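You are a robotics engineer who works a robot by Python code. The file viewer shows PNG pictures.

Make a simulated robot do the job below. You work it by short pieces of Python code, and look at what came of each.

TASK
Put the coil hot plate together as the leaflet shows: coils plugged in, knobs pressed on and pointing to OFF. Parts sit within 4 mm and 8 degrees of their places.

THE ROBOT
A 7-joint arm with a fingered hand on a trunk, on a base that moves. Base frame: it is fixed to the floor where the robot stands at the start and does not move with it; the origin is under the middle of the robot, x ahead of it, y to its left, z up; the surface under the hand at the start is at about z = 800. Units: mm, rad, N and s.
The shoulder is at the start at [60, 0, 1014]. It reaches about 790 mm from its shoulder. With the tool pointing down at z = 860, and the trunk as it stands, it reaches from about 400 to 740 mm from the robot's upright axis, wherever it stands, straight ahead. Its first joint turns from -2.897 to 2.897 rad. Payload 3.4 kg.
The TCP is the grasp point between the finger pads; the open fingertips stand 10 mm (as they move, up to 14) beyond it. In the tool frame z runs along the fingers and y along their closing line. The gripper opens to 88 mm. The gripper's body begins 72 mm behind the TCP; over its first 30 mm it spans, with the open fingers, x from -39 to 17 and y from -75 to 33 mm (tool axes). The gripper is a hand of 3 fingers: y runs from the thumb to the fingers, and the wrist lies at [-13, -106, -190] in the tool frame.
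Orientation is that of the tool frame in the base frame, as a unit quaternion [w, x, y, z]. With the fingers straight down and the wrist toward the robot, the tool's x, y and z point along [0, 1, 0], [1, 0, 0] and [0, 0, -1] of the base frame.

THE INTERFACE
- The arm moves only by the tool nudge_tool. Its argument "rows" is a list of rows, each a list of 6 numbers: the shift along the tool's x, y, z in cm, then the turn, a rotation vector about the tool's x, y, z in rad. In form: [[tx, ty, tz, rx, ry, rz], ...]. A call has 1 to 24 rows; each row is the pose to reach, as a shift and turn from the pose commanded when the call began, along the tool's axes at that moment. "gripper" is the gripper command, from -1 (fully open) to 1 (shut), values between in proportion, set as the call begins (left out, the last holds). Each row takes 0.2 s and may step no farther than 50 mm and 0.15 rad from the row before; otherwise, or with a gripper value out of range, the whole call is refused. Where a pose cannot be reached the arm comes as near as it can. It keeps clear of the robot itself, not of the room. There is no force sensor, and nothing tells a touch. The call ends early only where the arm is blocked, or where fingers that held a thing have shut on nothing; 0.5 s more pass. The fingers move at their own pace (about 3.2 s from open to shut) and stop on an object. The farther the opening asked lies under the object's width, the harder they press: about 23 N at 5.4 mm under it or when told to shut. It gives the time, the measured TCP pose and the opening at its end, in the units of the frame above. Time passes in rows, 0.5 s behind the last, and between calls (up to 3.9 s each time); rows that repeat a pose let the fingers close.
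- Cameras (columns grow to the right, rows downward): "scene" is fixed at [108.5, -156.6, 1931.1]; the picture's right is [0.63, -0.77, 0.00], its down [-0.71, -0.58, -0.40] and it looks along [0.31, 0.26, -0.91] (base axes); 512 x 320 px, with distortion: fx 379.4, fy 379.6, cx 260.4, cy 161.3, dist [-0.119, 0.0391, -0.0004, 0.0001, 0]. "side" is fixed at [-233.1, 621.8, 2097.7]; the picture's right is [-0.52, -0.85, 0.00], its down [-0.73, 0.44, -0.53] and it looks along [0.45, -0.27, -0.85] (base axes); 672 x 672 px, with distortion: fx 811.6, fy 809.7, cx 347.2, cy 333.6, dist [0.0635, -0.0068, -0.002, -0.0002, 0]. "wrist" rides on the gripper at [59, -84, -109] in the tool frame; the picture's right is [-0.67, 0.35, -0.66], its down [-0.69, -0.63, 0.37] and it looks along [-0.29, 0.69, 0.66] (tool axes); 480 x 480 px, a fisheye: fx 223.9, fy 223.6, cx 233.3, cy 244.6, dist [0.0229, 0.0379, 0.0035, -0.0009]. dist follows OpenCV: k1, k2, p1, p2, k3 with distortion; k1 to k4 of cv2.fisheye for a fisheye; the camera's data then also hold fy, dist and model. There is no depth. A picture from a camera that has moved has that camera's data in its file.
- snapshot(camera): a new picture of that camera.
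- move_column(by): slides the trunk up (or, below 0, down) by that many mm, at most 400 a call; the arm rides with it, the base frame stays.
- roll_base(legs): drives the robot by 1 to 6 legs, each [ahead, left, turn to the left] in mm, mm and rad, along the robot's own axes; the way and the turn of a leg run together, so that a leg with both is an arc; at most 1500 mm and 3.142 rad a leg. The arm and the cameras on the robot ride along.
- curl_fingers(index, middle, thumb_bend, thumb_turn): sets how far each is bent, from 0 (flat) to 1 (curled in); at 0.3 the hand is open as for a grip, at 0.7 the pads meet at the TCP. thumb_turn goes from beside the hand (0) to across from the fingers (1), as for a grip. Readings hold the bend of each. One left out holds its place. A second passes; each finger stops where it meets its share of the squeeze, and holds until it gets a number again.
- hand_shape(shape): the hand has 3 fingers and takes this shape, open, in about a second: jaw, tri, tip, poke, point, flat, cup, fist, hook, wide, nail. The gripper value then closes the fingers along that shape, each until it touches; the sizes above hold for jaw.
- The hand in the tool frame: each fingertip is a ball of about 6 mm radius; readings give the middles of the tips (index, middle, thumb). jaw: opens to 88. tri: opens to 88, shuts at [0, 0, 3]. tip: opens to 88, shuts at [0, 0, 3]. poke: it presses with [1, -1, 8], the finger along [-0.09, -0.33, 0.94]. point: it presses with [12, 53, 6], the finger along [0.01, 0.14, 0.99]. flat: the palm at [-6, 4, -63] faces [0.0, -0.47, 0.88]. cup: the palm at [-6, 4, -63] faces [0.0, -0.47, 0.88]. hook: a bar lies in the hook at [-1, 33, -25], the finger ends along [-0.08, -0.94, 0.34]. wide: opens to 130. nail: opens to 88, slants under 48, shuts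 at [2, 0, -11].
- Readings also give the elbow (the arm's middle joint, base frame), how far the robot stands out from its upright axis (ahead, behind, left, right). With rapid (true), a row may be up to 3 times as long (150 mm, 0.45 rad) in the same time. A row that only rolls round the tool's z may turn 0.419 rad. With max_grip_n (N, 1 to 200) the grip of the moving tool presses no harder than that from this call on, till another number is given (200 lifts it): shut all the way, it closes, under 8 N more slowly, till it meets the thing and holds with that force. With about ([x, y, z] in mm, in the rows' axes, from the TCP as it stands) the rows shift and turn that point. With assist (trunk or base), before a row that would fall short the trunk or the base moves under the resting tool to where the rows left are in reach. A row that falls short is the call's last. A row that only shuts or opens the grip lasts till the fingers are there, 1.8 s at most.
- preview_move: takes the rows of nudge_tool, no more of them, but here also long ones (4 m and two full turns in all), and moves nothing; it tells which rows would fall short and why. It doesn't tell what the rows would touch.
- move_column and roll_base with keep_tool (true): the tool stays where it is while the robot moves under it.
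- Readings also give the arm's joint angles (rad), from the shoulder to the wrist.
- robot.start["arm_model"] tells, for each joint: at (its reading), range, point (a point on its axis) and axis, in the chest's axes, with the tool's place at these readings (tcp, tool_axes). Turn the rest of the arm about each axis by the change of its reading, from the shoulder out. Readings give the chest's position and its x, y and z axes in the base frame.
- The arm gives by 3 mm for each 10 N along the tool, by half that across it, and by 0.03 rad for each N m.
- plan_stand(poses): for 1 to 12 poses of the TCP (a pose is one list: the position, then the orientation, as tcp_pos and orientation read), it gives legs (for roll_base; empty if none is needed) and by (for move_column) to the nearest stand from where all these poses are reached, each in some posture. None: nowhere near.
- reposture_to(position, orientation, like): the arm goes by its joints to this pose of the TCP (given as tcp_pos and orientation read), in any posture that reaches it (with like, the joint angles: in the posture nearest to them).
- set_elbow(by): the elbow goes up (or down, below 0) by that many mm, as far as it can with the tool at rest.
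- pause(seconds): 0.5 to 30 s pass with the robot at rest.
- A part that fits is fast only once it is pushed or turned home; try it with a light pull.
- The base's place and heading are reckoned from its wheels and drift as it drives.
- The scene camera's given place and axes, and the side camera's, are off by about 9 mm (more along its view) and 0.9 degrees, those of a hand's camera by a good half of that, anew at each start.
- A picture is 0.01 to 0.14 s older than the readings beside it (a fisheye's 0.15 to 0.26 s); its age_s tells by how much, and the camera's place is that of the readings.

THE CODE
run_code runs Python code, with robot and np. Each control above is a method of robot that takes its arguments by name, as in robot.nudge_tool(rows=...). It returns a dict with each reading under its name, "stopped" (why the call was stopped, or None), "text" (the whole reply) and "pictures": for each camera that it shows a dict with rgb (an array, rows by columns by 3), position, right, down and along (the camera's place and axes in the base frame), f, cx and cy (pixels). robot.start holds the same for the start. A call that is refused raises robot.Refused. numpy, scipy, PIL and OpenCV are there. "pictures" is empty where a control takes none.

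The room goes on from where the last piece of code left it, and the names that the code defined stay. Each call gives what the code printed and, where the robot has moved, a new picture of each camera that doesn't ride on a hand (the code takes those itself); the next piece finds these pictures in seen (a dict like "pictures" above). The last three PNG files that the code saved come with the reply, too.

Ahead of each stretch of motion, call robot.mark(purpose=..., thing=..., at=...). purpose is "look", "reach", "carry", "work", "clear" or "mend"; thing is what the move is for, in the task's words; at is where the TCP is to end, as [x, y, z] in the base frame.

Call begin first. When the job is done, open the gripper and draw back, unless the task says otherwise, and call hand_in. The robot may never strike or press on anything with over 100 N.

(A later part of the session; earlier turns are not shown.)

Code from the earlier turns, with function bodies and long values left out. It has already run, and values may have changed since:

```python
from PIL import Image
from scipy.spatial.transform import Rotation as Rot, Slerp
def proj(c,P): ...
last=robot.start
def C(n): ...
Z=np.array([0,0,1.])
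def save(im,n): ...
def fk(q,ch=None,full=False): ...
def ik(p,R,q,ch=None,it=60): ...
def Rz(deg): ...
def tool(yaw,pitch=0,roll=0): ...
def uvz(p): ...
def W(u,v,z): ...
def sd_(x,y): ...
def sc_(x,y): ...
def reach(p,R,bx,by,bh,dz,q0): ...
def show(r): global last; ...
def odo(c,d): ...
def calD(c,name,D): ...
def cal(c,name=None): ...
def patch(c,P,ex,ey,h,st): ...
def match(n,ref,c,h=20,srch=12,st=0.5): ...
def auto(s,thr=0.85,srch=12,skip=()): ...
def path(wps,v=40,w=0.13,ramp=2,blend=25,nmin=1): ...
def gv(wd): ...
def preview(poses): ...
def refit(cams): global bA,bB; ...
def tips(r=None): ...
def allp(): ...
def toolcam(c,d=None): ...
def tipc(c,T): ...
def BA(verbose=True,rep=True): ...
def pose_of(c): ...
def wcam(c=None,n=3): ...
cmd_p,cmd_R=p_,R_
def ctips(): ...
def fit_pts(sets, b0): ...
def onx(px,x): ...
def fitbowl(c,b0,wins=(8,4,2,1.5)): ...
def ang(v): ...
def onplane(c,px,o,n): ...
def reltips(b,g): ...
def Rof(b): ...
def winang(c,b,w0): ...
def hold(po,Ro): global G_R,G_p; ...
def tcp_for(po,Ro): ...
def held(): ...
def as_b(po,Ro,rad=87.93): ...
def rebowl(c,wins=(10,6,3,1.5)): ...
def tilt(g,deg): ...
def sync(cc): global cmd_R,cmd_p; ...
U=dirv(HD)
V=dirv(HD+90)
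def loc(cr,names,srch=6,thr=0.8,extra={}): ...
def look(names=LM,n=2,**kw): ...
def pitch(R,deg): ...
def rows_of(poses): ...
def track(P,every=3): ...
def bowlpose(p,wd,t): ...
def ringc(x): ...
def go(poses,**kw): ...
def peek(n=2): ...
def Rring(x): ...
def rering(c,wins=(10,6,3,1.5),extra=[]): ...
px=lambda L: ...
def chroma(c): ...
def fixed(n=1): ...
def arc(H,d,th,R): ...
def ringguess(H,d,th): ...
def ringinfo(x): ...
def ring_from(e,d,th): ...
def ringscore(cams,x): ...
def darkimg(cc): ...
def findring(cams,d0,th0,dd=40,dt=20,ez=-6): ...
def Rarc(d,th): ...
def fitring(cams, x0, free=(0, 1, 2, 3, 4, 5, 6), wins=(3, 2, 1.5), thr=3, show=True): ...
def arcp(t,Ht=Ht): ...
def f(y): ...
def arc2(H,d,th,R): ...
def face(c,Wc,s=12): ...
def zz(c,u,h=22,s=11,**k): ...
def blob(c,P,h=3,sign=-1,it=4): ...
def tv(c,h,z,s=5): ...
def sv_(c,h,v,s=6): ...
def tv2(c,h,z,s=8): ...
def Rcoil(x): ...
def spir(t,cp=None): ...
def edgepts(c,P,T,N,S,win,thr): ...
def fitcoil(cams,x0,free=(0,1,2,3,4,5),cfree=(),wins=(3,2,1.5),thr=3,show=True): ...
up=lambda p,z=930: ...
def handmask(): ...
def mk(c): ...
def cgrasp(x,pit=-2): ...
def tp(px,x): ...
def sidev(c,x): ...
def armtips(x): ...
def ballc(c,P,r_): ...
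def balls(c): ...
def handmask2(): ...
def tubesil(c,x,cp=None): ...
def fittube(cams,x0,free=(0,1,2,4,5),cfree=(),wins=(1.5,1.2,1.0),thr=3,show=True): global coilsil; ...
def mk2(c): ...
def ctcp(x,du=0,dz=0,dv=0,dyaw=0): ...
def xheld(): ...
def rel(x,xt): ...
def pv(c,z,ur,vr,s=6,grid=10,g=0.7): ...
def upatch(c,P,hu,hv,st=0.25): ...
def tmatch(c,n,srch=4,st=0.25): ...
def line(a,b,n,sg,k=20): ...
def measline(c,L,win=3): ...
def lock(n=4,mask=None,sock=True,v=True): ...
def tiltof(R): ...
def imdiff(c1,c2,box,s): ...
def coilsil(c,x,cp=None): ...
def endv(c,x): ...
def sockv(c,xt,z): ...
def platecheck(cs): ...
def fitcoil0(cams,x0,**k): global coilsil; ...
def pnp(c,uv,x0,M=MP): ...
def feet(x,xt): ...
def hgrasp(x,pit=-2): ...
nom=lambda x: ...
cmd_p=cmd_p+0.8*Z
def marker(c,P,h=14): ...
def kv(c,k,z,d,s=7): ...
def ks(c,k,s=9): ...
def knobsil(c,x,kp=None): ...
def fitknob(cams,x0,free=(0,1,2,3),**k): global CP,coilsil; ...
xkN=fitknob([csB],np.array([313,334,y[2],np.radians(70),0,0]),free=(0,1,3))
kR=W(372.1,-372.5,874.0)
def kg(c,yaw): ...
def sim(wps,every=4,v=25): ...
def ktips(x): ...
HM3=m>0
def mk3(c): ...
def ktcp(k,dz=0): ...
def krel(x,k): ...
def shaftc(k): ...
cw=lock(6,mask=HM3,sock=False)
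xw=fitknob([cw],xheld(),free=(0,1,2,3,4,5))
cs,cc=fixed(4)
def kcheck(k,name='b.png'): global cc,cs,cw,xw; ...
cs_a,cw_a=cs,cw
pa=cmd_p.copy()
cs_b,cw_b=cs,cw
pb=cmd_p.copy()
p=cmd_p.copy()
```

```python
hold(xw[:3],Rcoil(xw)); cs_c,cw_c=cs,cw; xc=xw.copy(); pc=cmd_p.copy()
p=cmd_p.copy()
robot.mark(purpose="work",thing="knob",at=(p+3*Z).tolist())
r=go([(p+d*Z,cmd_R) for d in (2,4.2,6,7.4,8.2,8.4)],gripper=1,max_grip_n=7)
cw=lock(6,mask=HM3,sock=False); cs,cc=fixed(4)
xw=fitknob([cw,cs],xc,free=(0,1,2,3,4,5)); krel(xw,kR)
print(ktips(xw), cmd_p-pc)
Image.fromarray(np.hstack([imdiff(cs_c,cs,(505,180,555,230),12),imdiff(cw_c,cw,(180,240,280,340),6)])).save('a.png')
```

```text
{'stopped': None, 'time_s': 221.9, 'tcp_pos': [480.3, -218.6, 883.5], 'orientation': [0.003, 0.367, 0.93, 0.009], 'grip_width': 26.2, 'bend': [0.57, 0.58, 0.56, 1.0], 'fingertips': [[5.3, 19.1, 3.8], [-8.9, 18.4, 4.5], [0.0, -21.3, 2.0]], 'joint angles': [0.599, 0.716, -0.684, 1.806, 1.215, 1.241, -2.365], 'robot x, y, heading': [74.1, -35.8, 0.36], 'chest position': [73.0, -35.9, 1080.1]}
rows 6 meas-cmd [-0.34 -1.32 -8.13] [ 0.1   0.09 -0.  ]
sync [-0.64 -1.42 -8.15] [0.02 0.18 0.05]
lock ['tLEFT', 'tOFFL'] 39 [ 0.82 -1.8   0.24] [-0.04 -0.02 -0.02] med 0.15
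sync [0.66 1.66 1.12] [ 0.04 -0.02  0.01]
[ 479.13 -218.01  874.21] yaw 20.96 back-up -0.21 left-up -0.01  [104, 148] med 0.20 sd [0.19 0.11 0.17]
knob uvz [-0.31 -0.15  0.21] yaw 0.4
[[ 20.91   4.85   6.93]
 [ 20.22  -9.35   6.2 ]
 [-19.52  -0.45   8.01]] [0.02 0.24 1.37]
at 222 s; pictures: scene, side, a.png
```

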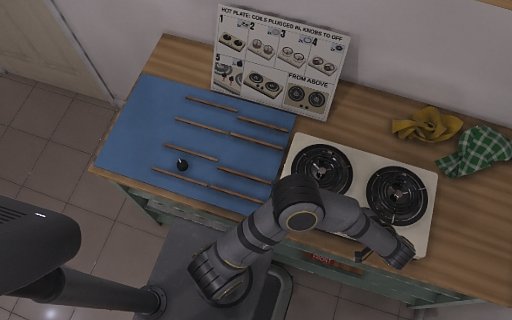

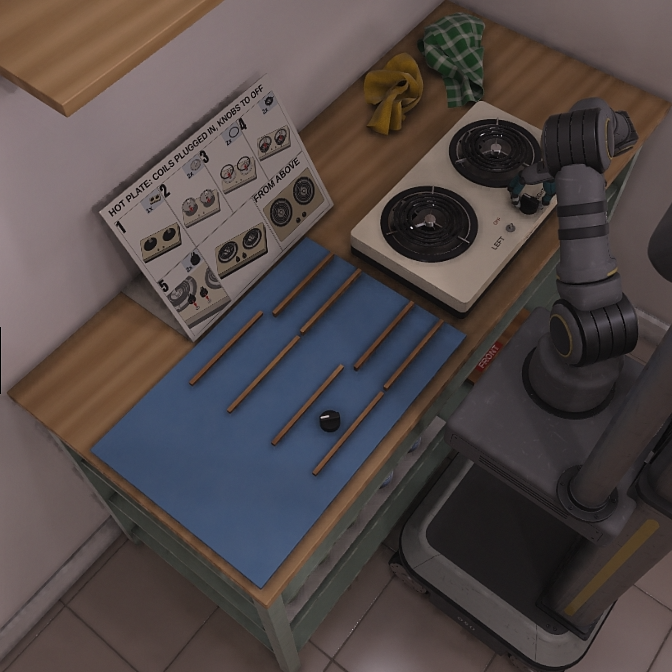

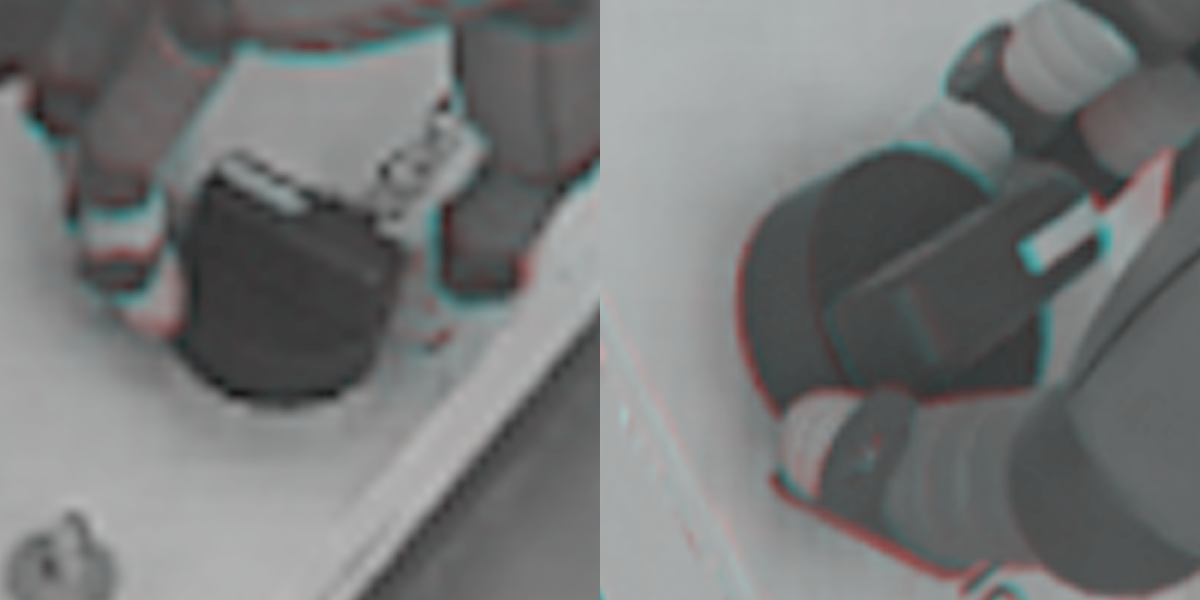

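```python
p=cmd_p.copy()
r=go([(p+d*Z,cmd_R) for d in (1.3,2.4,2.9,3.0)])
cw=lock(6,mask=HM3,sock=False); cs,cc=fixed(4)
xw=fitknob([cw,cs],xc,free=(0,1,2,3,4,5)); krel(xw,kR)
print(ktips(xw), cmd_p-pc)
Image.fromarray(np.hstack([imdiff(cs_c,cs,(505,180,555,230),12),imdiff(cw_c,cw,(180,240,280,340),6)])).save('a.png')
print(xkN)
x0=np.array([*xkN[:4],0,0]) if len(xkN)<6 else xkN
xn=fitknob([cs,cc],x0,free=(0,1,3))
a=zz(cs,proj(cs,np.array([xn[:3]+15*Z]))[0],25,12,curves=[knobsil(cs,xn)[0]])
b=zz(cc,proj(cc,np.array([xn[:3]+15*Z]))[0],15,20,curves=[knobsil(cc,xn)[0]])
Image.fromarray(np.hstack([a,b])).save('b.png')
```

```text
{'stopped': None, 'time_s': 223.1, 'tcp_pos': [479.8, -218.7, 888.2], 'orientation': [0.003, 0.367, 0.93, 0.009], 'grip_width': 25.7, 'bend': [0.57, 0.58, 0.56, 1.0], 'fingertips': [[5.3, 19.1, 3.8], [-10.1, 18.5, 3.3], [0.0, -21.3, 2.0]], 'joint angles': [0.593, 0.705, -0.688, 1.806, 1.208, 1.244, -2.356], 'robot x, y, heading': [74.0, -35.8, 0.36], 'chest position': [72.8, -35.8, 1080.3]}
rows 4 meas-cmd [-0.86 -1.66  0.6 ] [ 0.05 -0.07 -0.07]
sync [-0.61 -1.67  0.89] [-0.13  0.04  0.13]
lock ['tLEFT', 'tOFFL'] 39 [ 0.85 -2.1   0.89] [-0.08 -0.05 -0.02] med 0.19
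sync [1.17 2.22 0.91] [ 0.07 -0.06  0.02]
[ 478.99 -217.95  879.59] yaw 20.26 back-up -2.14 left-up -1.22  [109, 142] med 0.16 sd [0.18 0.1  0.17]
knob uvz [-0.42 -0.05  5.59] yaw -0.3
[[ 21.75   4.67   6.34]
 [ 21.14 -10.73   6.82]
 [-18.68  -0.63   7.45]] [0.58 0.79 6.17]
[313.24 332.24 809.57   1.24   0.     0.  ]
[313.13 332.41 809.57] yaw 70.39 back-up 0.00 left-up 0.00  [159, 154] med 0.10 sd [0.11 0.1  0.02]
at 223 s; pictures: scene, side, a.png, b.png
```

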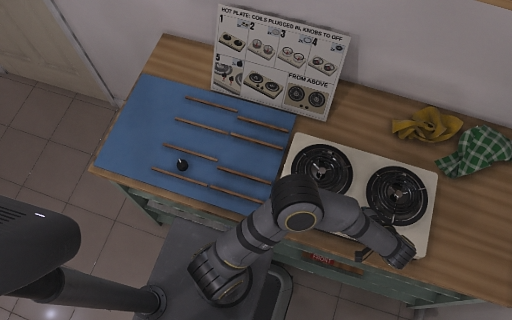

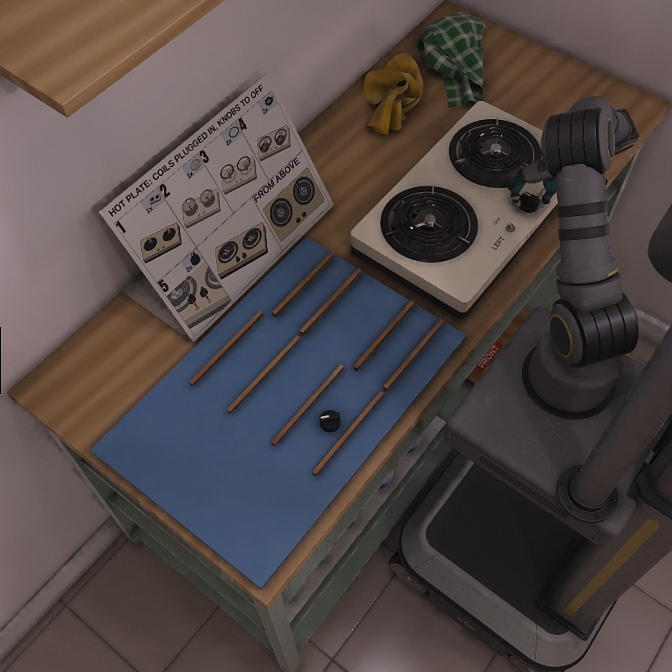

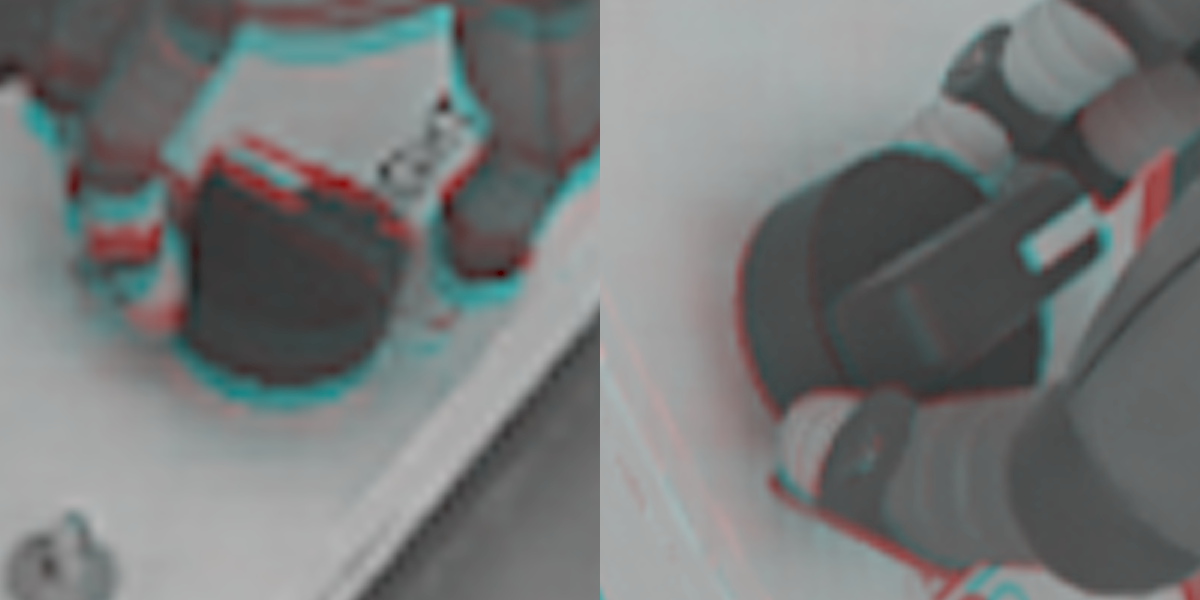

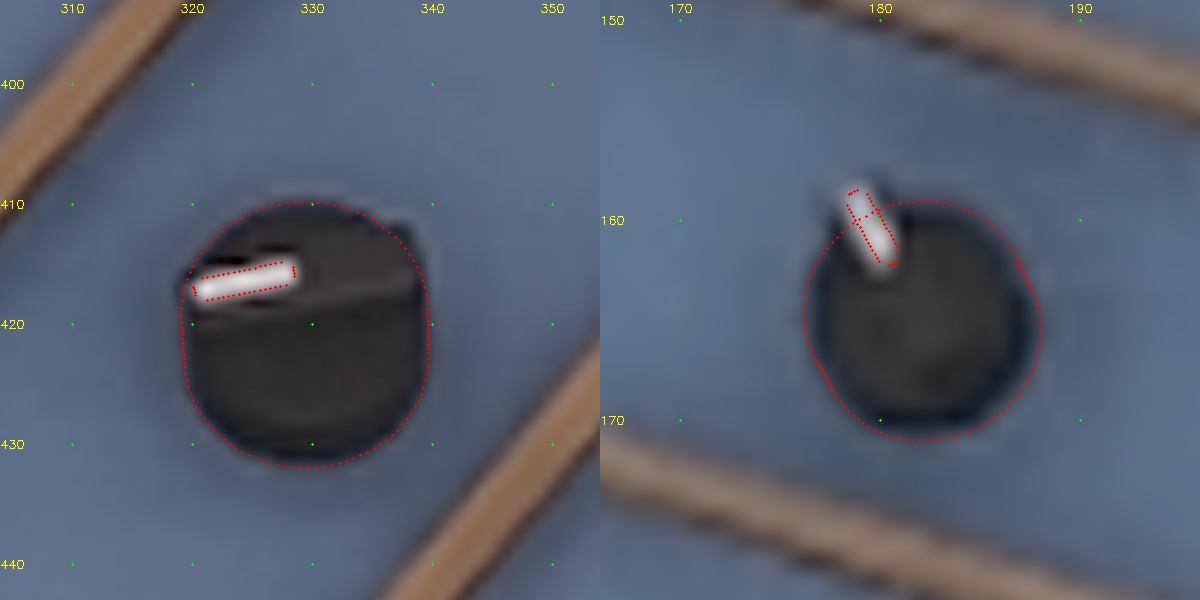

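```python
hold(xw[:3],Rcoil(xw))
p=cmd_p.copy()
robot.mark(purpose="mend",thing="knob",at=(p+11.5*Z).tolist())
r=go([(p+d*Z,cmd_R) for d in (2,5,8,10.3,11.3,11.5)],gripper=1,max_grip_n=14)
kcheck(kR); print(ktips(xw))
```

```text
{'stopped': None, 'time_s': 224.4, 'tcp_pos': [480.6, -219.3, 898.8], 'orientation': [0.003, 0.367, 0.93, 0.009], 'grip_width': 25.3, 'bend': [0.57, 0.58, 0.57, 1.0], 'fingertips': [[5.7, 18.8, 4.2], [-8.8, 19.2, 4.8], [-1.2, -22.3, 2.3]], 'joint angles': [0.586, 0.677, -0.7, 1.808, 1.185, 1.255, -2.334], 'robot x, y, heading': [74.1, -35.8, 0.36], 'chest position': [72.8, -35.8, 1080.2]}
rows 6 meas-cmd [-0.61 -2.81 -2.1 ] [ 0.1  -0.06 -0.21]
sync [-1.   -2.47 -1.63] [-0.16 -0.05 -0.09]
lock ['tLEFT', 'tOFFL'] 41 [ 0.7  -1.85  0.41] [-0.09  0.08 -0.05] med 0.23
sync [0.49 1.98 0.8 ] [0.09 0.07 0.05]
[ 479.21 -218.02  889.83] yaw 22.52 back-up 0.88 left-up -1.36  [96] med 0.18 sd [0.49 0.25 0.43]
knob uvz [-0.24 -0.18 15.83] yaw 1.9
[ 478.89 -218.19  889.99] yaw 22.42 back-up 0.29 left-up -1.58  [96, 137] med 0.20 sd [0.17 0.1  0.15]
knob uvz [-0.6  -0.23 15.99] yaw 1.8
slip [ 0.48  0.1  -0.27]
[[ 20.98   5.2    6.18]
 [ 21.39  -9.3    5.59]
 [-20.14  -1.7    7.43]]
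at 224 s; pictures: scene, side, b.png
```

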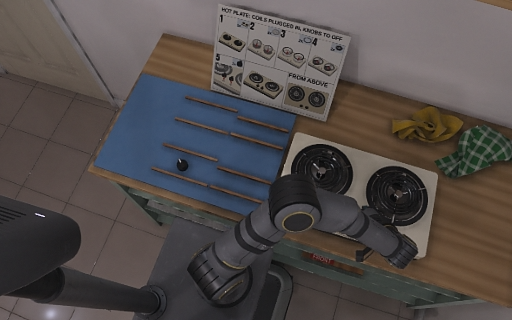

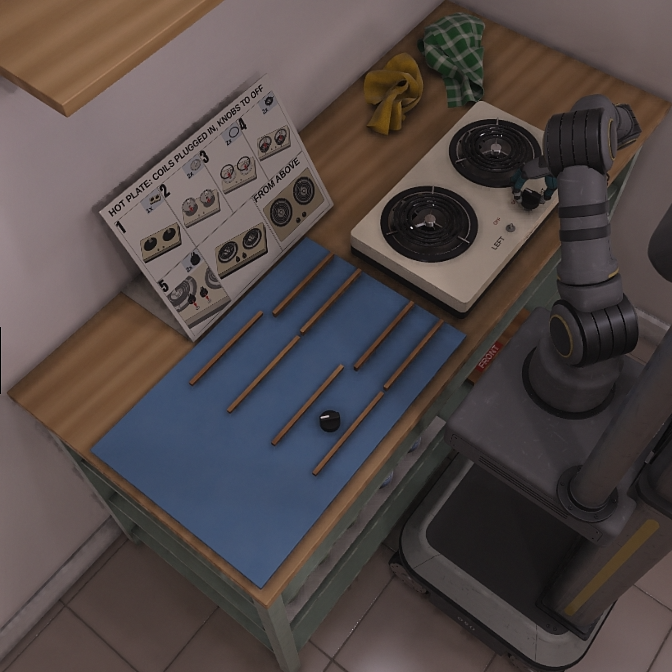

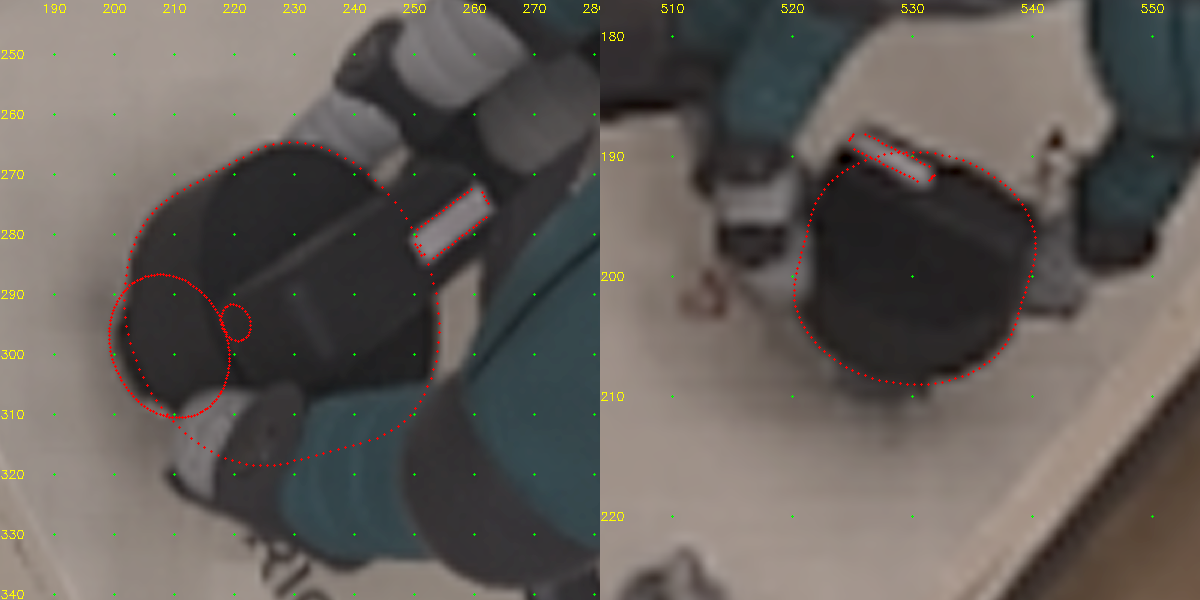

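```python
hold(xw[:3],Rcoil(xw))
k0=np.array([xw[0],xw[1],874.])+0.2*U
R=ktcp(k0,0)[1]
robot.mark(purpose="mend",thing="knob",at=ktcp(kR,0)[0].tolist())
Rm=Slerp([0,1],Rot.from_matrix([cmd_R,R]))(0.6).as_matrix()
pm=k0+15.3*Z-Rm@G_p
r=go([(pm,Rm)]+[ktcp(k0,d) for d in (14.2,12.8,11.2,9.4,7.6,6.4,6.0)])
kcheck(kR); print(ktips(xw),cmd_p)
```

```text
{'stopped': None, 'time_s': 226.2, 'tcp_pos': [478.4, -219.3, 889.6], 'orientation': [-0.008, 0.383, 0.923, 0.016], 'grip_width': 26.2, 'bend': [0.57, 0.58, 0.57, 1.0], 'fingertips': [[5.3, 19.8, 3.8], [-8.8, 19.2, 4.8], [0.4, -20.9, 1.7]], 'joint angles': [0.602, 0.705, -0.686, 1.803, 1.208, 1.25, -2.314], 'robot x, y, heading': [74.1, -35.8, 0.36], 'chest position': [72.9, -35.8, 1080.2]}
rows 8 meas-cmd [-2.67 -2.09 -0.48] [ 0.02 -0.03 -0.34]
sync [-1.94 -1.78  0.17] [-0.08 -0.03 -0.31]
lock ['tLEFT', 'tOFFL'] 38 [ 1.99 -1.58  0.44] [ 0.01  0.08 -0.01] med 0.29
sync [1.53 1.11 1.48] [-0.01  0.08  0.02]
[ 479.36 -218.26  881.18] yaw 18.79 back-up 0.19 left-up -0.04  [104] med 0.11 sd [0.32 0.16 0.32]
knob uvz [-0.19 -0.46  7.18] yaw -1.8
[ 479.28 -218.31  880.91] yaw 18.37 back-up -0.71 left-up -0.18  [104, 146] med 0.31 sd [0.21 0.12 0.25]
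knob uvz [-0.27 -0.48  6.91] yaw -2.2
slip [ 0.76  0.24 -0.74]
[[ 21.15   4.73   7.58]
 [ 20.58  -9.34   6.19]
 [-19.58  -0.23   8.69]] [ 480.66 -217.88  891.73]
at 226 s; pictures: scene, side, b.png
```

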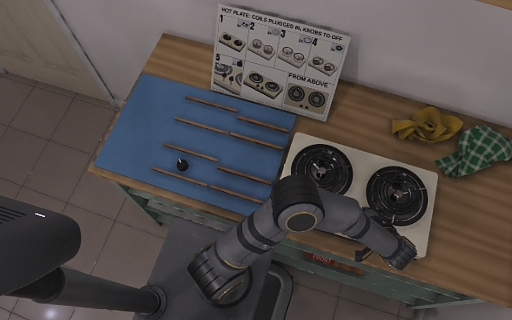

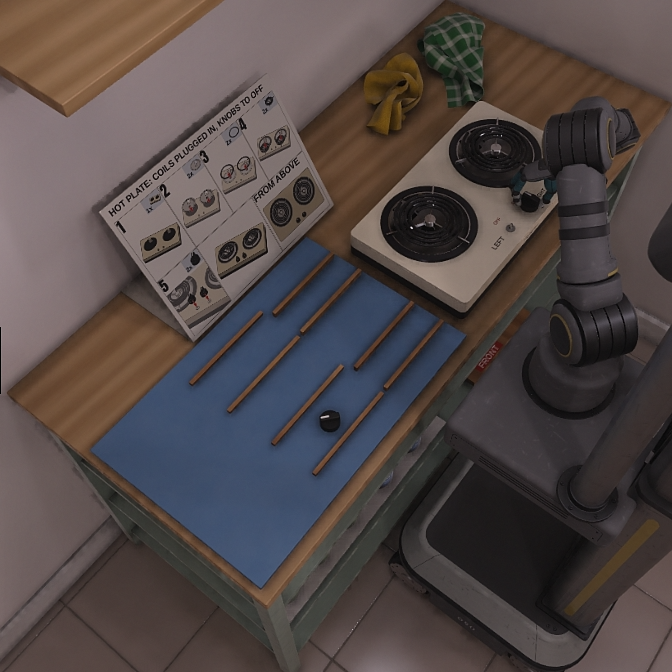

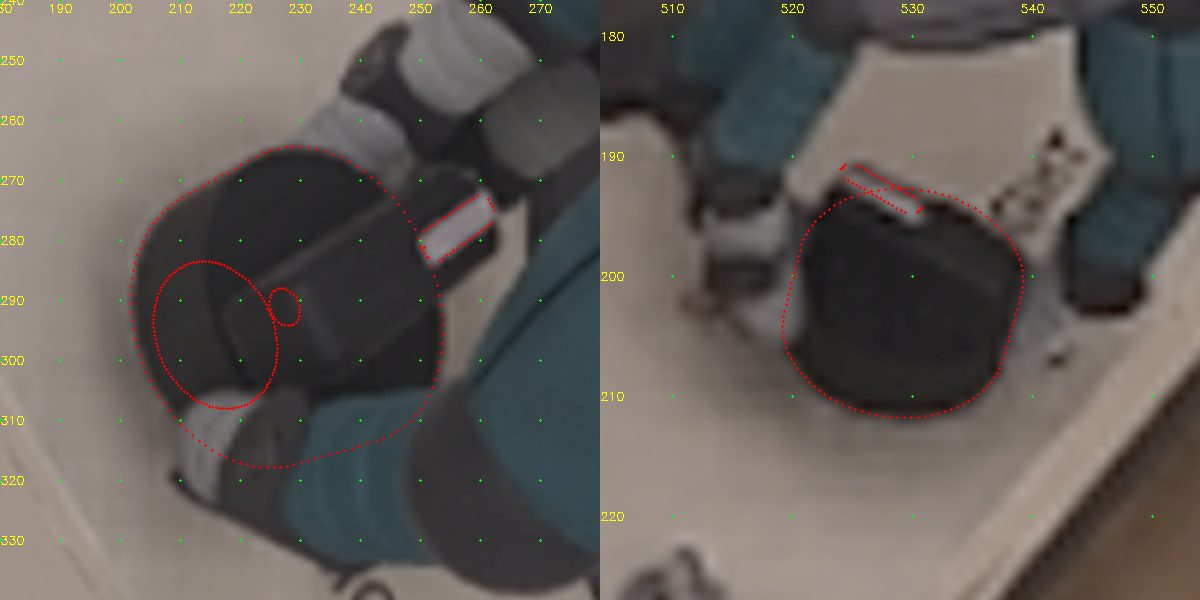

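```python
hold(xw[:3],Rcoil(xw)); S0=(cw,cs,xw.copy(),cmd_p.copy(),last['tcp_pos'])
p=cmd_p.copy()+0.15*U+0.3*V
robot.mark(purpose="work",thing="knob",at=(p-7*Z).tolist())
r=go([(p-d*Z,cmd_R) for d in (1.2,3,4.8,6.4,7.7,8.6,9.0)],gripper=1,max_grip_n=22)
kcheck(kR); print(ktips(xw),cmd_p); S1=(cw,cs,xw.copy(),cmd_p.copy(),last['tcp_pos'])
Image.fromarray(np.hstack([imdiff(cs_c,cs,(505,180,555,230),12),imdiff(S0[0],cw,(180,240,280,340),6)])).save('a.png')
```

```text
{'stopped': None, 'time_s': 227.9, 'tcp_pos': [479.3, -220.4, 882.1], 'orientation': [-0.007, 0.382, 0.924, 0.016], 'grip_width': 24.9, 'bend': [0.58, 0.59, 0.56, 1.0], 'fingertips': [[4.2, 18.5, 4.5], [-10.0, 18.4, 2.8], [0.4, -20.9, 1.7]], 'joint angles': [0.609, 0.723, -0.675, 1.799, 1.22, 1.241, -2.327], 'robot x, y, heading': [74.1, -35.8, 0.36], 'chest position': [72.5, -35.9, 1080.2]}
rows 7 meas-cmd [-1.39 -2.85 -0.63] [ 0.06 -0.19  0.1 ]
sync [-0.94 -2.24 -0.04] [-0.09 -0.14  0.14]
lock ['tLEFT', 'tOFFL'] 36 [ 1.28 -2.97  0.51] [-0.01  0.06 -0.05] med 0.22
sync [1.03 2.64 1.57] [ 0.04  0.07 -0.01]
[ 479.58 -217.54  874.32] yaw 18.89 back-up -0.32 left-up 0.04  [104] med 0.11 sd [0.37 0.17 0.36]
knob uvz [0.27 0.13 0.32] yaw -1.7
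[ 479.03 -217.81  874.72] yaw 19.56 back-up -0.77 left-up -0.11  [104, 147] med 0.19 sd [0.17 0.11 0.16]
knob uvz [-0.34  0.08  0.72] yaw -1.0
slip [-0.45 -0.07  1.27]
[[ 20.3    3.53   5.55]
 [ 20.17 -10.71   6.89]
 [-19.15  -0.34   7.41]] [ 480.79 -217.15  884.26]
at 228 s; pictures: scene, side, b.png, a.png
```

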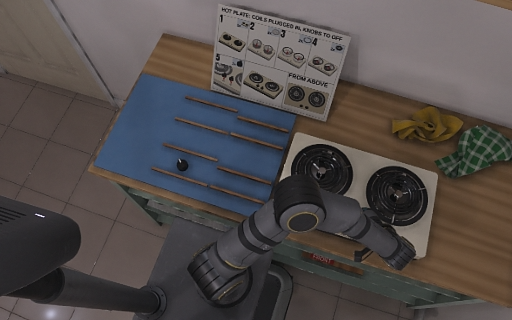

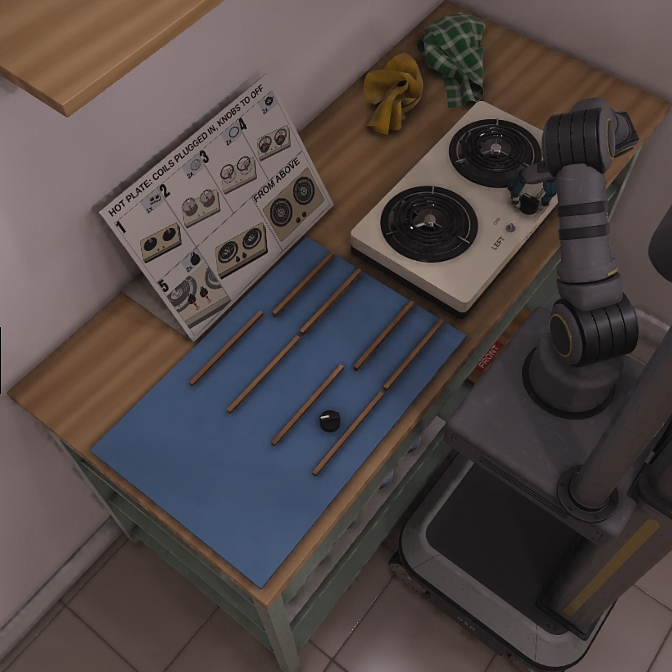

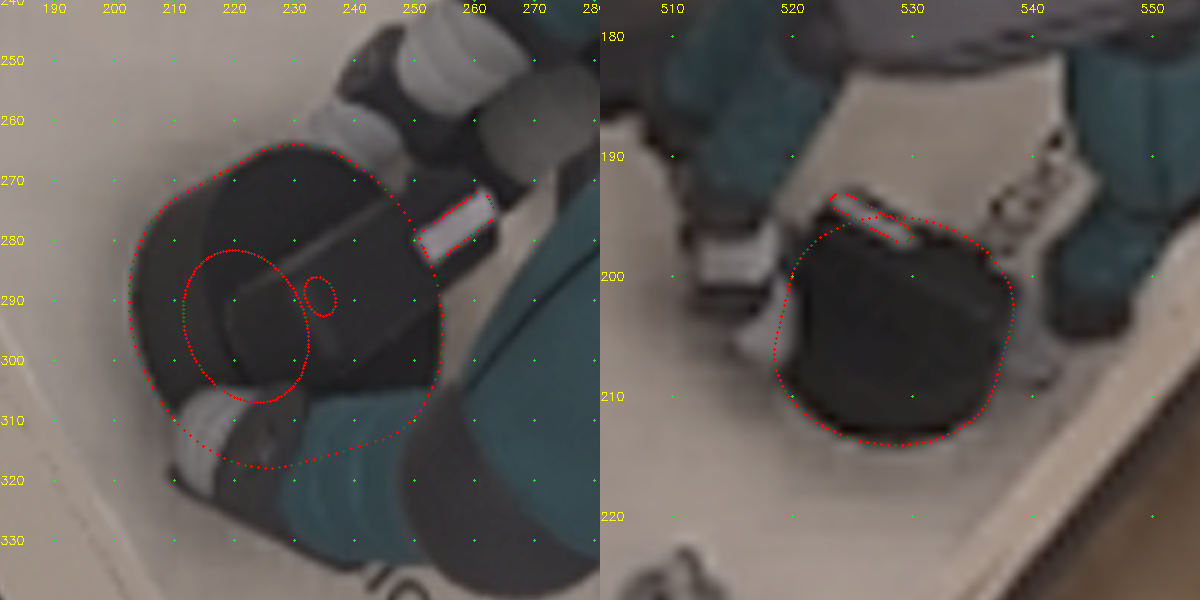

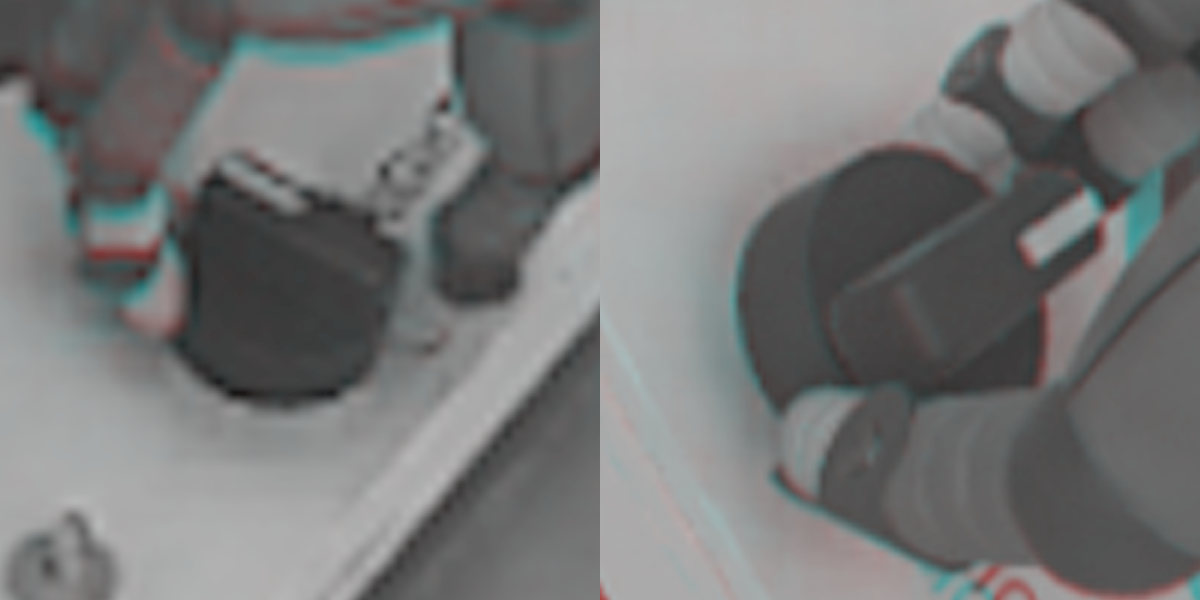

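```python
p=cmd_p.copy()
r=go([(p-d*Z,cmd_R) for d in (1.5,2.8,3.6,3.8,2.0,0,-1.4)])
print(last['tcp_pos'])
p=cmd_p.copy()
robot.mark(purpose="work",thing="knob",at=(p+3*Z).tolist())
r=go([(p+d*Z,cmd_R) for d in (0.3,0.8,1.8,2.8,3.6,3.9)],gripper=1,max_grip_n=2)
cw=lock(6,mask=HM3,sock=False); cs,cc=fixed(4)
xw=fitknob([cw,cs],xc,free=(0,1,2,3,4,5)); krel(xw,kR)
print(ktips(xw), cmd_p-S1[3]); S2=(cw,cs,xw.copy(),cmd_p.copy(),last['tcp_pos'])
Image.fromarray(np.hstack([imdiff(S1[1],cs,(505,180,555,230),12),imdiff(S1[0],cw,(180,240,280,340),6)])).save('a.png')
```

```text
{'stopped': None, 'time_s': 229.7, 'tcp_pos': [479.4, -220.5, 882.1], 'orientation': [-0.007, 0.382, 0.924, 0.015], 'grip_width': 23.8, 'bend': [0.58, 0.6, 0.56, 1.0], 'fingertips': [[4.0, 19.2, 3.1], [-10.0, 18.4, 2.8], [0.4, -20.9, 1.7]], 'joint angles': [0.611, 0.721, -0.674, 1.799, 1.216, 1.241, -2.325], 'robot x, y, heading': [74.1, -35.8, 0.36], 'chest position': [72.7, -35.8, 1080.0]}
rows 7 meas-cmd [-1.39 -3.35 -3.56] [-0.   -0.07 -0.04]
[479.4, -220.5, 882.1]
{'stopped': None, 'time_s': 231.0, 'tcp_pos': [480.4, -219.3, 882.8], 'orientation': [-0.008, 0.383, 0.923, 0.016], 'grip_width': 28.0, 'bend': [0.57, 0.58, 0.55, 1.0], 'fingertips': [[4.6, 19.6, 4.0], [-8.4, 19.6, 4.1], [-0.4, -22.6, 1.9]], 'joint angles': [0.609, 0.716, -0.674, 1.803, 1.215, 1.241, -2.323], 'robot x, y, heading': [74.1, -35.8, 0.36], 'chest position': [73.2, -35.9, 1080.1]}
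rows 6 meas-cmd [-0.39 -2.15 -6.76] [ 0.15 -0.01 -0.19]
sync [-0.82 -1.78 -6.1 ] [ 0.04  0.04 -0.07]
lock ['tLEFT', 'tOFFL'] 36 [ 1.3  -2.4   0.49] [ 0.01  0.05 -0.  ] med 0.21
sync [1.08 2.03 1.38] [-0.01  0.05  0.01]
[ 479.21 -217.91  874.36] yaw 19.84 back-up 0.00 left-up -0.01  [109, 150] med 0.19 sd [0.18 0.11 0.16]
knob uvz [-0.2  -0.09  0.36] yaw -0.8
[[ 21.69   4.12   7.01]
 [ 21.7   -8.87   6.56]
 [-20.54  -0.93   8.1 ]] [0.26 0.25 0.58]
at 231 s; pictures: scene, side, a.png
```

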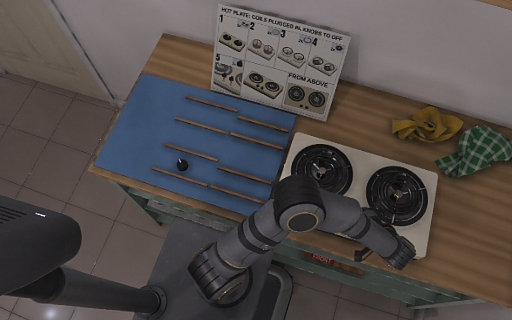

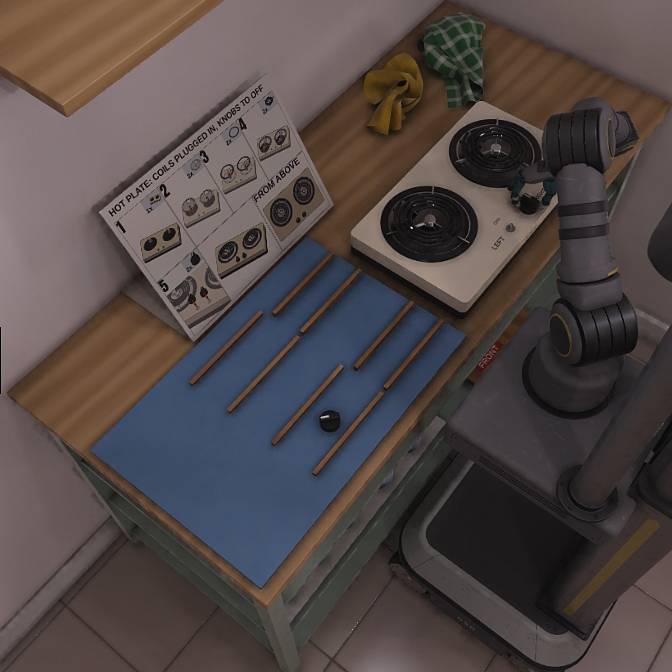

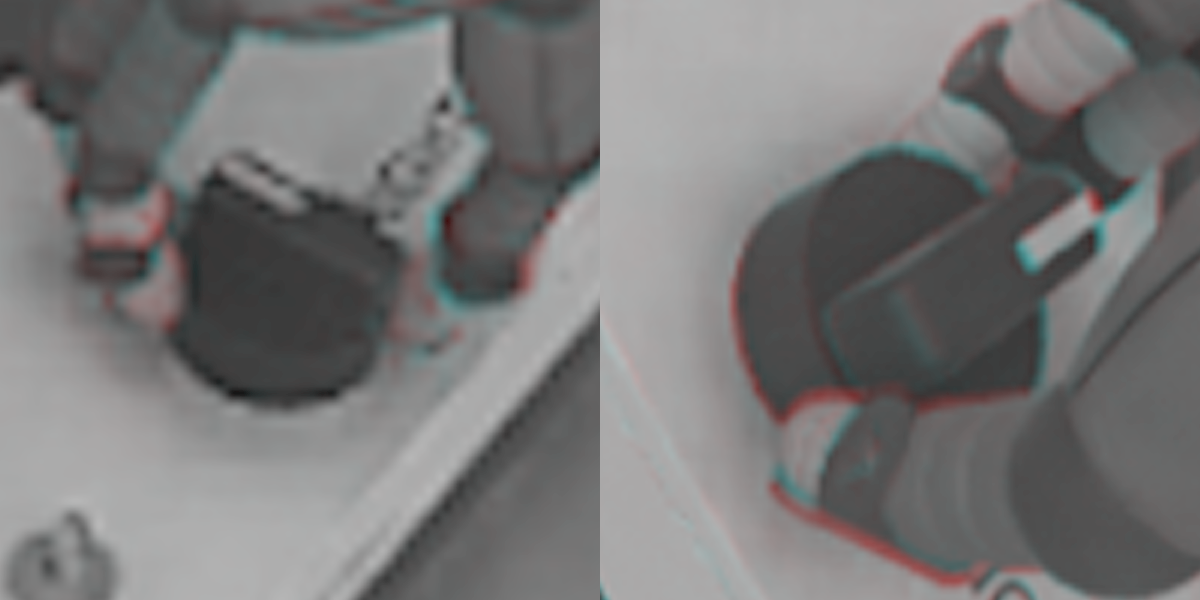

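```python
p=cmd_p.copy()
r=go([(p+d*Z,cmd_R) for d in (0.7,1.4,1.9,2.2,2.3)])
cw=lock(6,mask=HM3,sock=False); cs,cc=fixed(4)
xw=fitknob([cw,cs],xc,free=(0,1,2,3,4,5)); krel(xw,kR)
print(ktips(xw), cmd_p-S1[3]); S3=(cw,cs,xw.copy(),cmd_p.copy(),last['tcp_pos'])
Image.fromarray(np.hstack([imdiff(S2[1],cs,(505,180,555,230),12),imdiff(S2[0],cw,(180,240,280,340),6)])).save('a.png')
```

```text
{'stopped': None, 'time_s': 232.1, 'tcp_pos': [481.1, -221.1, 887.4], 'orientation': [-0.007, 0.384, 0.923, 0.014], 'grip_width': 25.9, 'bend': [0.57, 0.58, 0.57, 1.0], 'fingertips': [[4.6, 19.6, 4.0], [-8.4, 19.6, 4.1], [-0.6, -22.9, 2.2]], 'joint angles': [0.609, 0.71, -0.677, 1.798, 1.208, 1.244, -2.316], 'robot x, y, heading': [74.1, -35.8, 0.36], 'chest position': [73.2, -35.8, 1080.1]}
rows 5 meas-cmd [ 0.05 -4.2   0.26] [-0.14 -0.12 -0.23]
sync [-0.5  -3.07  0.77] [-0.1  -0.02 -0.05]
lock ['tLEFT', 'tOFFL'] 38 [-0.04 -1.82  1.58] [-0.06  0.03 -0.02] med 0.25
sync [ 0.93  2.36 -0.36] [0.06 0.02 0.04]
[ 479.34 -217.93  874.25] yaw 20.38 back-up 0.33 left-up 0.18  [109, 153] med 0.12 sd [0.17 0.11 0.14]
knob uvz [-0.09 -0.14  0.25] yaw -0.2
[[ 21.4    3.41   9.82]
 [ 21.41  -9.58   9.37]
 [-21.12  -1.83  10.62]] [ 0.69 -0.47  3.29]
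at 232 s; pictures: scene, side, a.png
```

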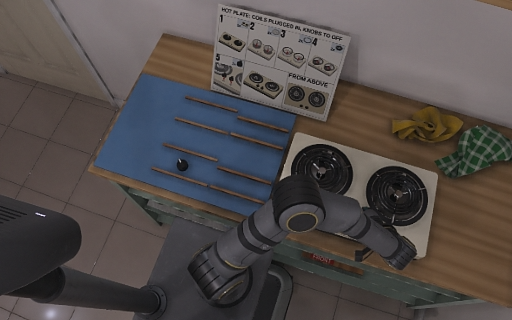

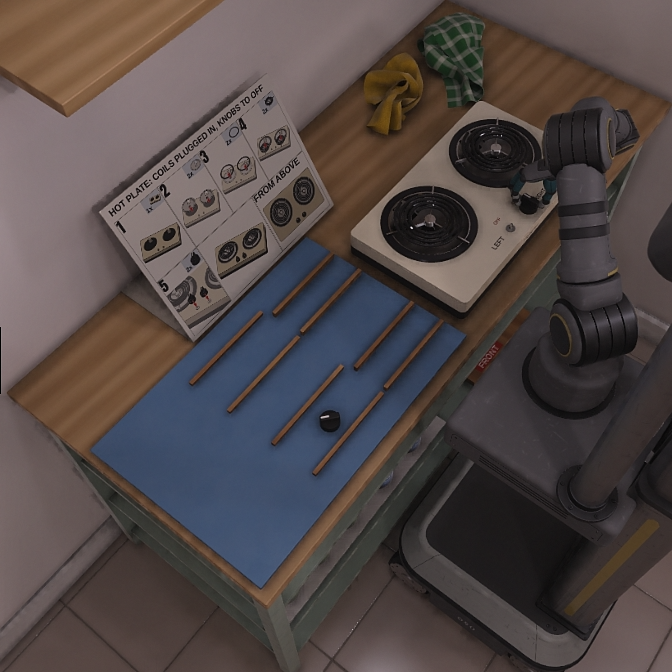

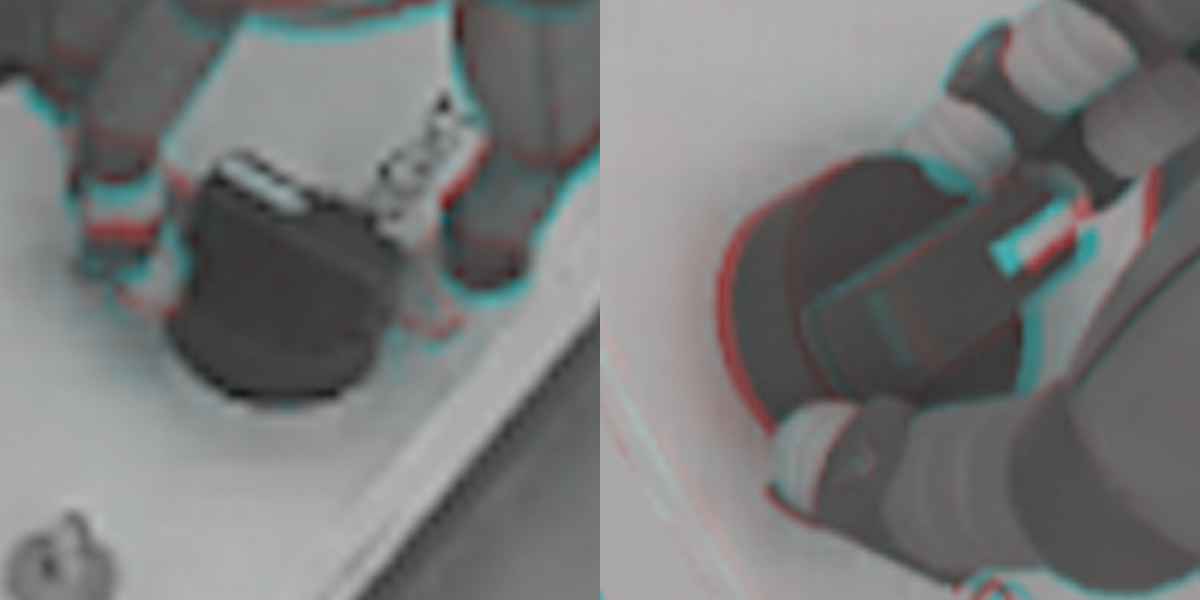

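```python
p=cmd_p.copy()
robot.mark(purpose="clear",thing="knob",at=(p+38*Z).tolist())
r=go([(p+d*Z,cmd_R) for d in (0.1,0.3,1.2,5,13,24,33,37,38)],gripper=gv(48))
cw=lock(6,mask=HM3,sock=False); cs,cc=fixed(4)
xRk=fitknob([mk(cw),cs],xc,free=(0,1,2,3,4,5)); krel(xRk,kR)
a=zz(cw,proj(cw,np.array([xRk[:3]+10*Z]))[0],50,6,curves=[knobsil(cw,xRk)[0]])
Image.fromarray(np.hstack([imdiff(S2[1],cs,(505,180,555,230),12),a])).save('a.png')
```

```text
{'stopped': None, 'time_s': 235.3, 'tcp_pos': [480.0, -218.2, 926.4], 'orientation': [-0.007, 0.382, 0.924, 0.015], 'grip_width': 47.8, 'bend': [0.48, 0.48, 0.49, 1.0], 'fingertips': [[5.0, 30.6, 3.4], [-8.7, 30.5, 3.0], [0.0, -30.8, 1.7]], 'joint angles': [0.557, 0.62, -0.74, 1.798, 1.143, 1.293, -2.234], 'robot x, y, heading': [74.1, -35.8, 0.36], 'chest position': [72.8, -35.7, 1079.6]}
rows 9 meas-cmd [-1.48 -0.58  0.85] [ 0.01 -0.17  0.04]
sync [-1.19 -0.33  1.61] [-0.06 -0.09  0.05]
lock ['tLEFT', 'tOFFL'] 41 [-0.15 -1.49  0.84] [ 0.02  0.02 -0.02] med 0.18
sync [ 0.36  1.64 -0.1 ] [ 0.    0.03 -0.02]
[ 479.37 -217.96  874.27] yaw 19.66 back-up 0.19 left-up -0.19  [118, 154] med 0.10 sd [0.13 0.09 0.16]
knob uvz [-0.07 -0.19  0.27] yaw -0.9
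at 235 s; pictures: scene, side, a.png
```

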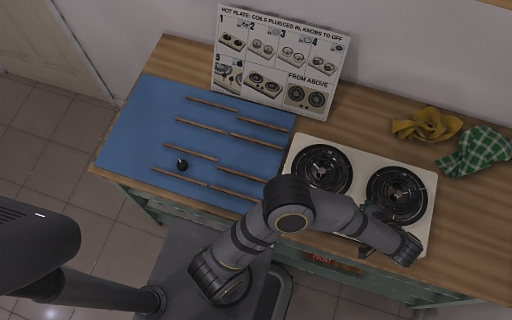

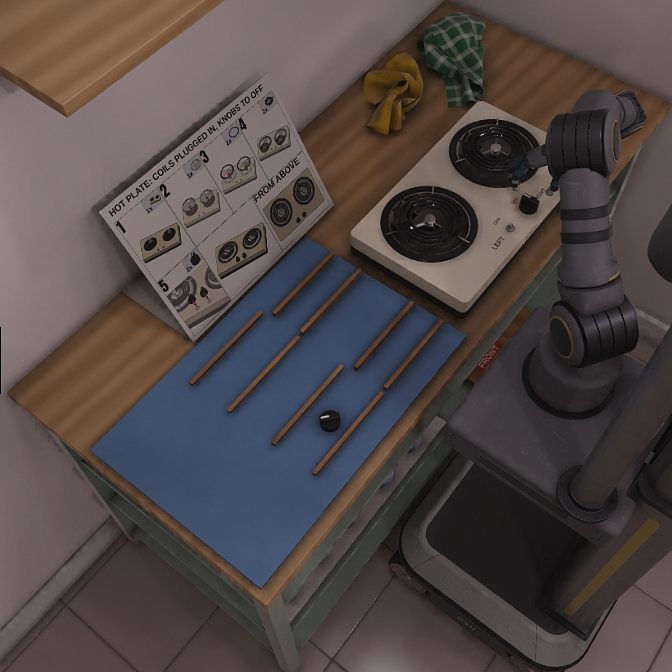

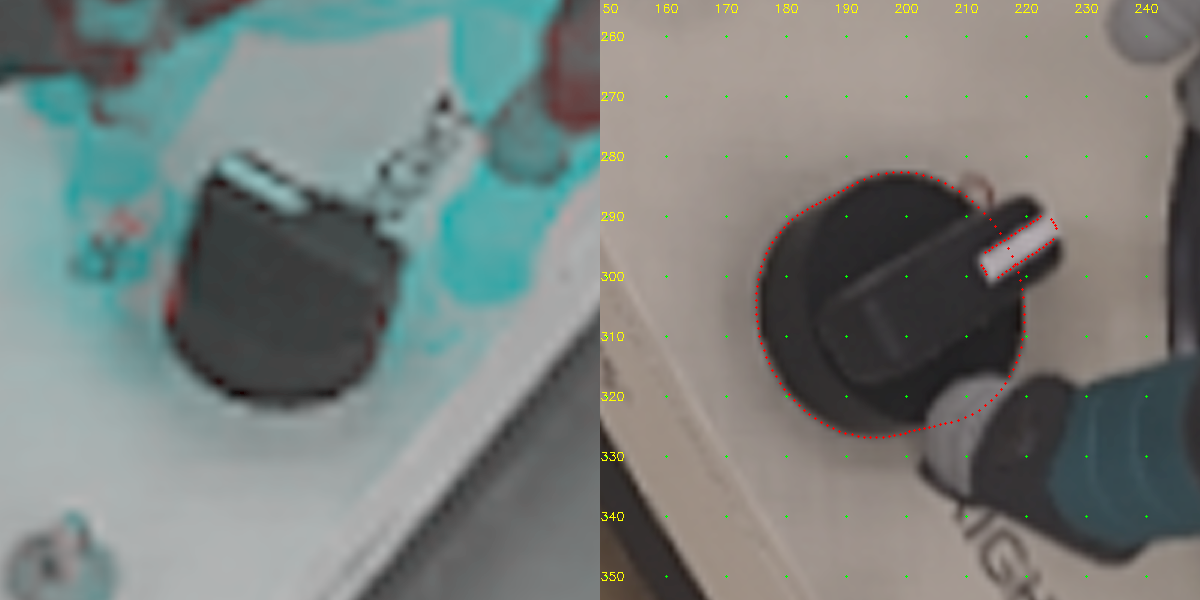

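```python
xkN=xn.copy()
pg,Rg=kg(xkN,85); pg=pg+1.2*Z
P=path([(np.array([440,70,925.]),tool(66,-1)),(pg+58*Z,Rg),(pg+26*Z,Rg)],v=42,w=0.13)
preview(P); track(P)
for p,R in P[-7:]: print(p-pg)
robot.mark(purpose="reach",thing="knob",at=pg.tolist())
r=go(P,gripper=gv(48),max_grip_n=12)
cw=mk(look(n=4)); cs,cc=fixed(3)
xw=fitknob([cw],xkN,free=(0,1,3)); print(xw-xkN)
x3=fitknob([cw],xkN,free=(0,1,2,3)); print(x3-xkN)
a=zz(cw,proj(cw,np.array([xkN[:3]+10*Z]))[0],50,6,curves=[knobsil(cw,xw)[0]],pts=ctips())
b=zz(cs,proj(cs,np.array([xkN[:3]+20*Z]))[0],40,7.5,curves=[knobsil(cs,xkN)[0]],pts=ctips())
Image.fromarray(np.hstack([a,b])).save('a.png'); print(ktips(xw))
```

```text
17 every row is in reach
fingertips at the last pose, as now bent (base frame): [[310.0, 360.0, 846.0], [324.0, 359.0, 846.0], [310.0, 299.0, 846.0]]
1 [ 0.52  0.58 -0.74  1.85  1.13  1.26 -2.24] 0.0
4 [ 0.25  0.33 -0.72  2.16  1.08  1.06 -2.24] 0.0
7 [-0.01  0.14 -0.58  2.36  1.09  0.83 -2.14] 0.0
10 [-0.23  0.08 -0.38  2.47  1.26  0.62 -2.11] 0.0
13 [-0.45  0.18 -0.15  2.43  1.57  0.44 -2.16] 0.0
16 [-0.58  0.4  -0.03  2.28  1.89  0.37 -2.38] 0.0
17 [-0.59  0.42 -0.04  2.28  1.94  0.38 -2.43] 0.0
[  71.47 -146.73   82.83]
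[  53.3  -109.42   76.52]
[ 35.13 -72.12  70.21]
[ 16.96 -34.82  63.89]
[ 2.11 -4.34 51.04]
[ 0.    0.   33.24]
[ 0.  0. 26.]
{'stopped': None, 'time_s': 239.9, 'tcp_pos': [311.9, 328.1, 847.1], 'orientation': [0.003, 0.044, 0.999, 0.009], 'grip_width': 47.8, 'bend': [0.48, 0.48, 0.49, 1.0], 'fingertips': [[5.0, 30.6, 3.4], [-8.7, 30.5, 3.0], [0.0, -30.8, 1.7]], 'joint angles': [-0.576, 0.415, -0.037, 2.3, 1.976, 0.386, -2.477], 'robot x, y, heading': [74.1, -35.8, 0.36], 'chest position': [73.5, -34.2, 1079.7]}
rows 17 meas-cmd [-0.24 -4.4  -1.47] [ 0.02 -0.3  -0.05]
no landmarks
sync [-1.78 -3.07 -0.55] [-0.12 -0.44  0.04]
[311.78 332.15 809.57] yaw 70.23 back-up 0.00 left-up 0.00  [105] med 0.10 sd [0.07 0.08 0.01]
[-1.35 -0.26  0.   -0.    0.    0.  ]
[311.56 331.83 810.05] yaw 70.61 back-up 0.00 left-up 0.00  [105] med 0.09 sd [0.19 0.28 0.43]
[-1.57 -0.58  0.48  0.    0.    0.  ]
[[ 27.82   6.16  35.5 ]
 [ 27.71  -7.54  36.01]
 [-33.6    1.17  36.26]]
at 240 s; pictures: scene, side, a.png
```

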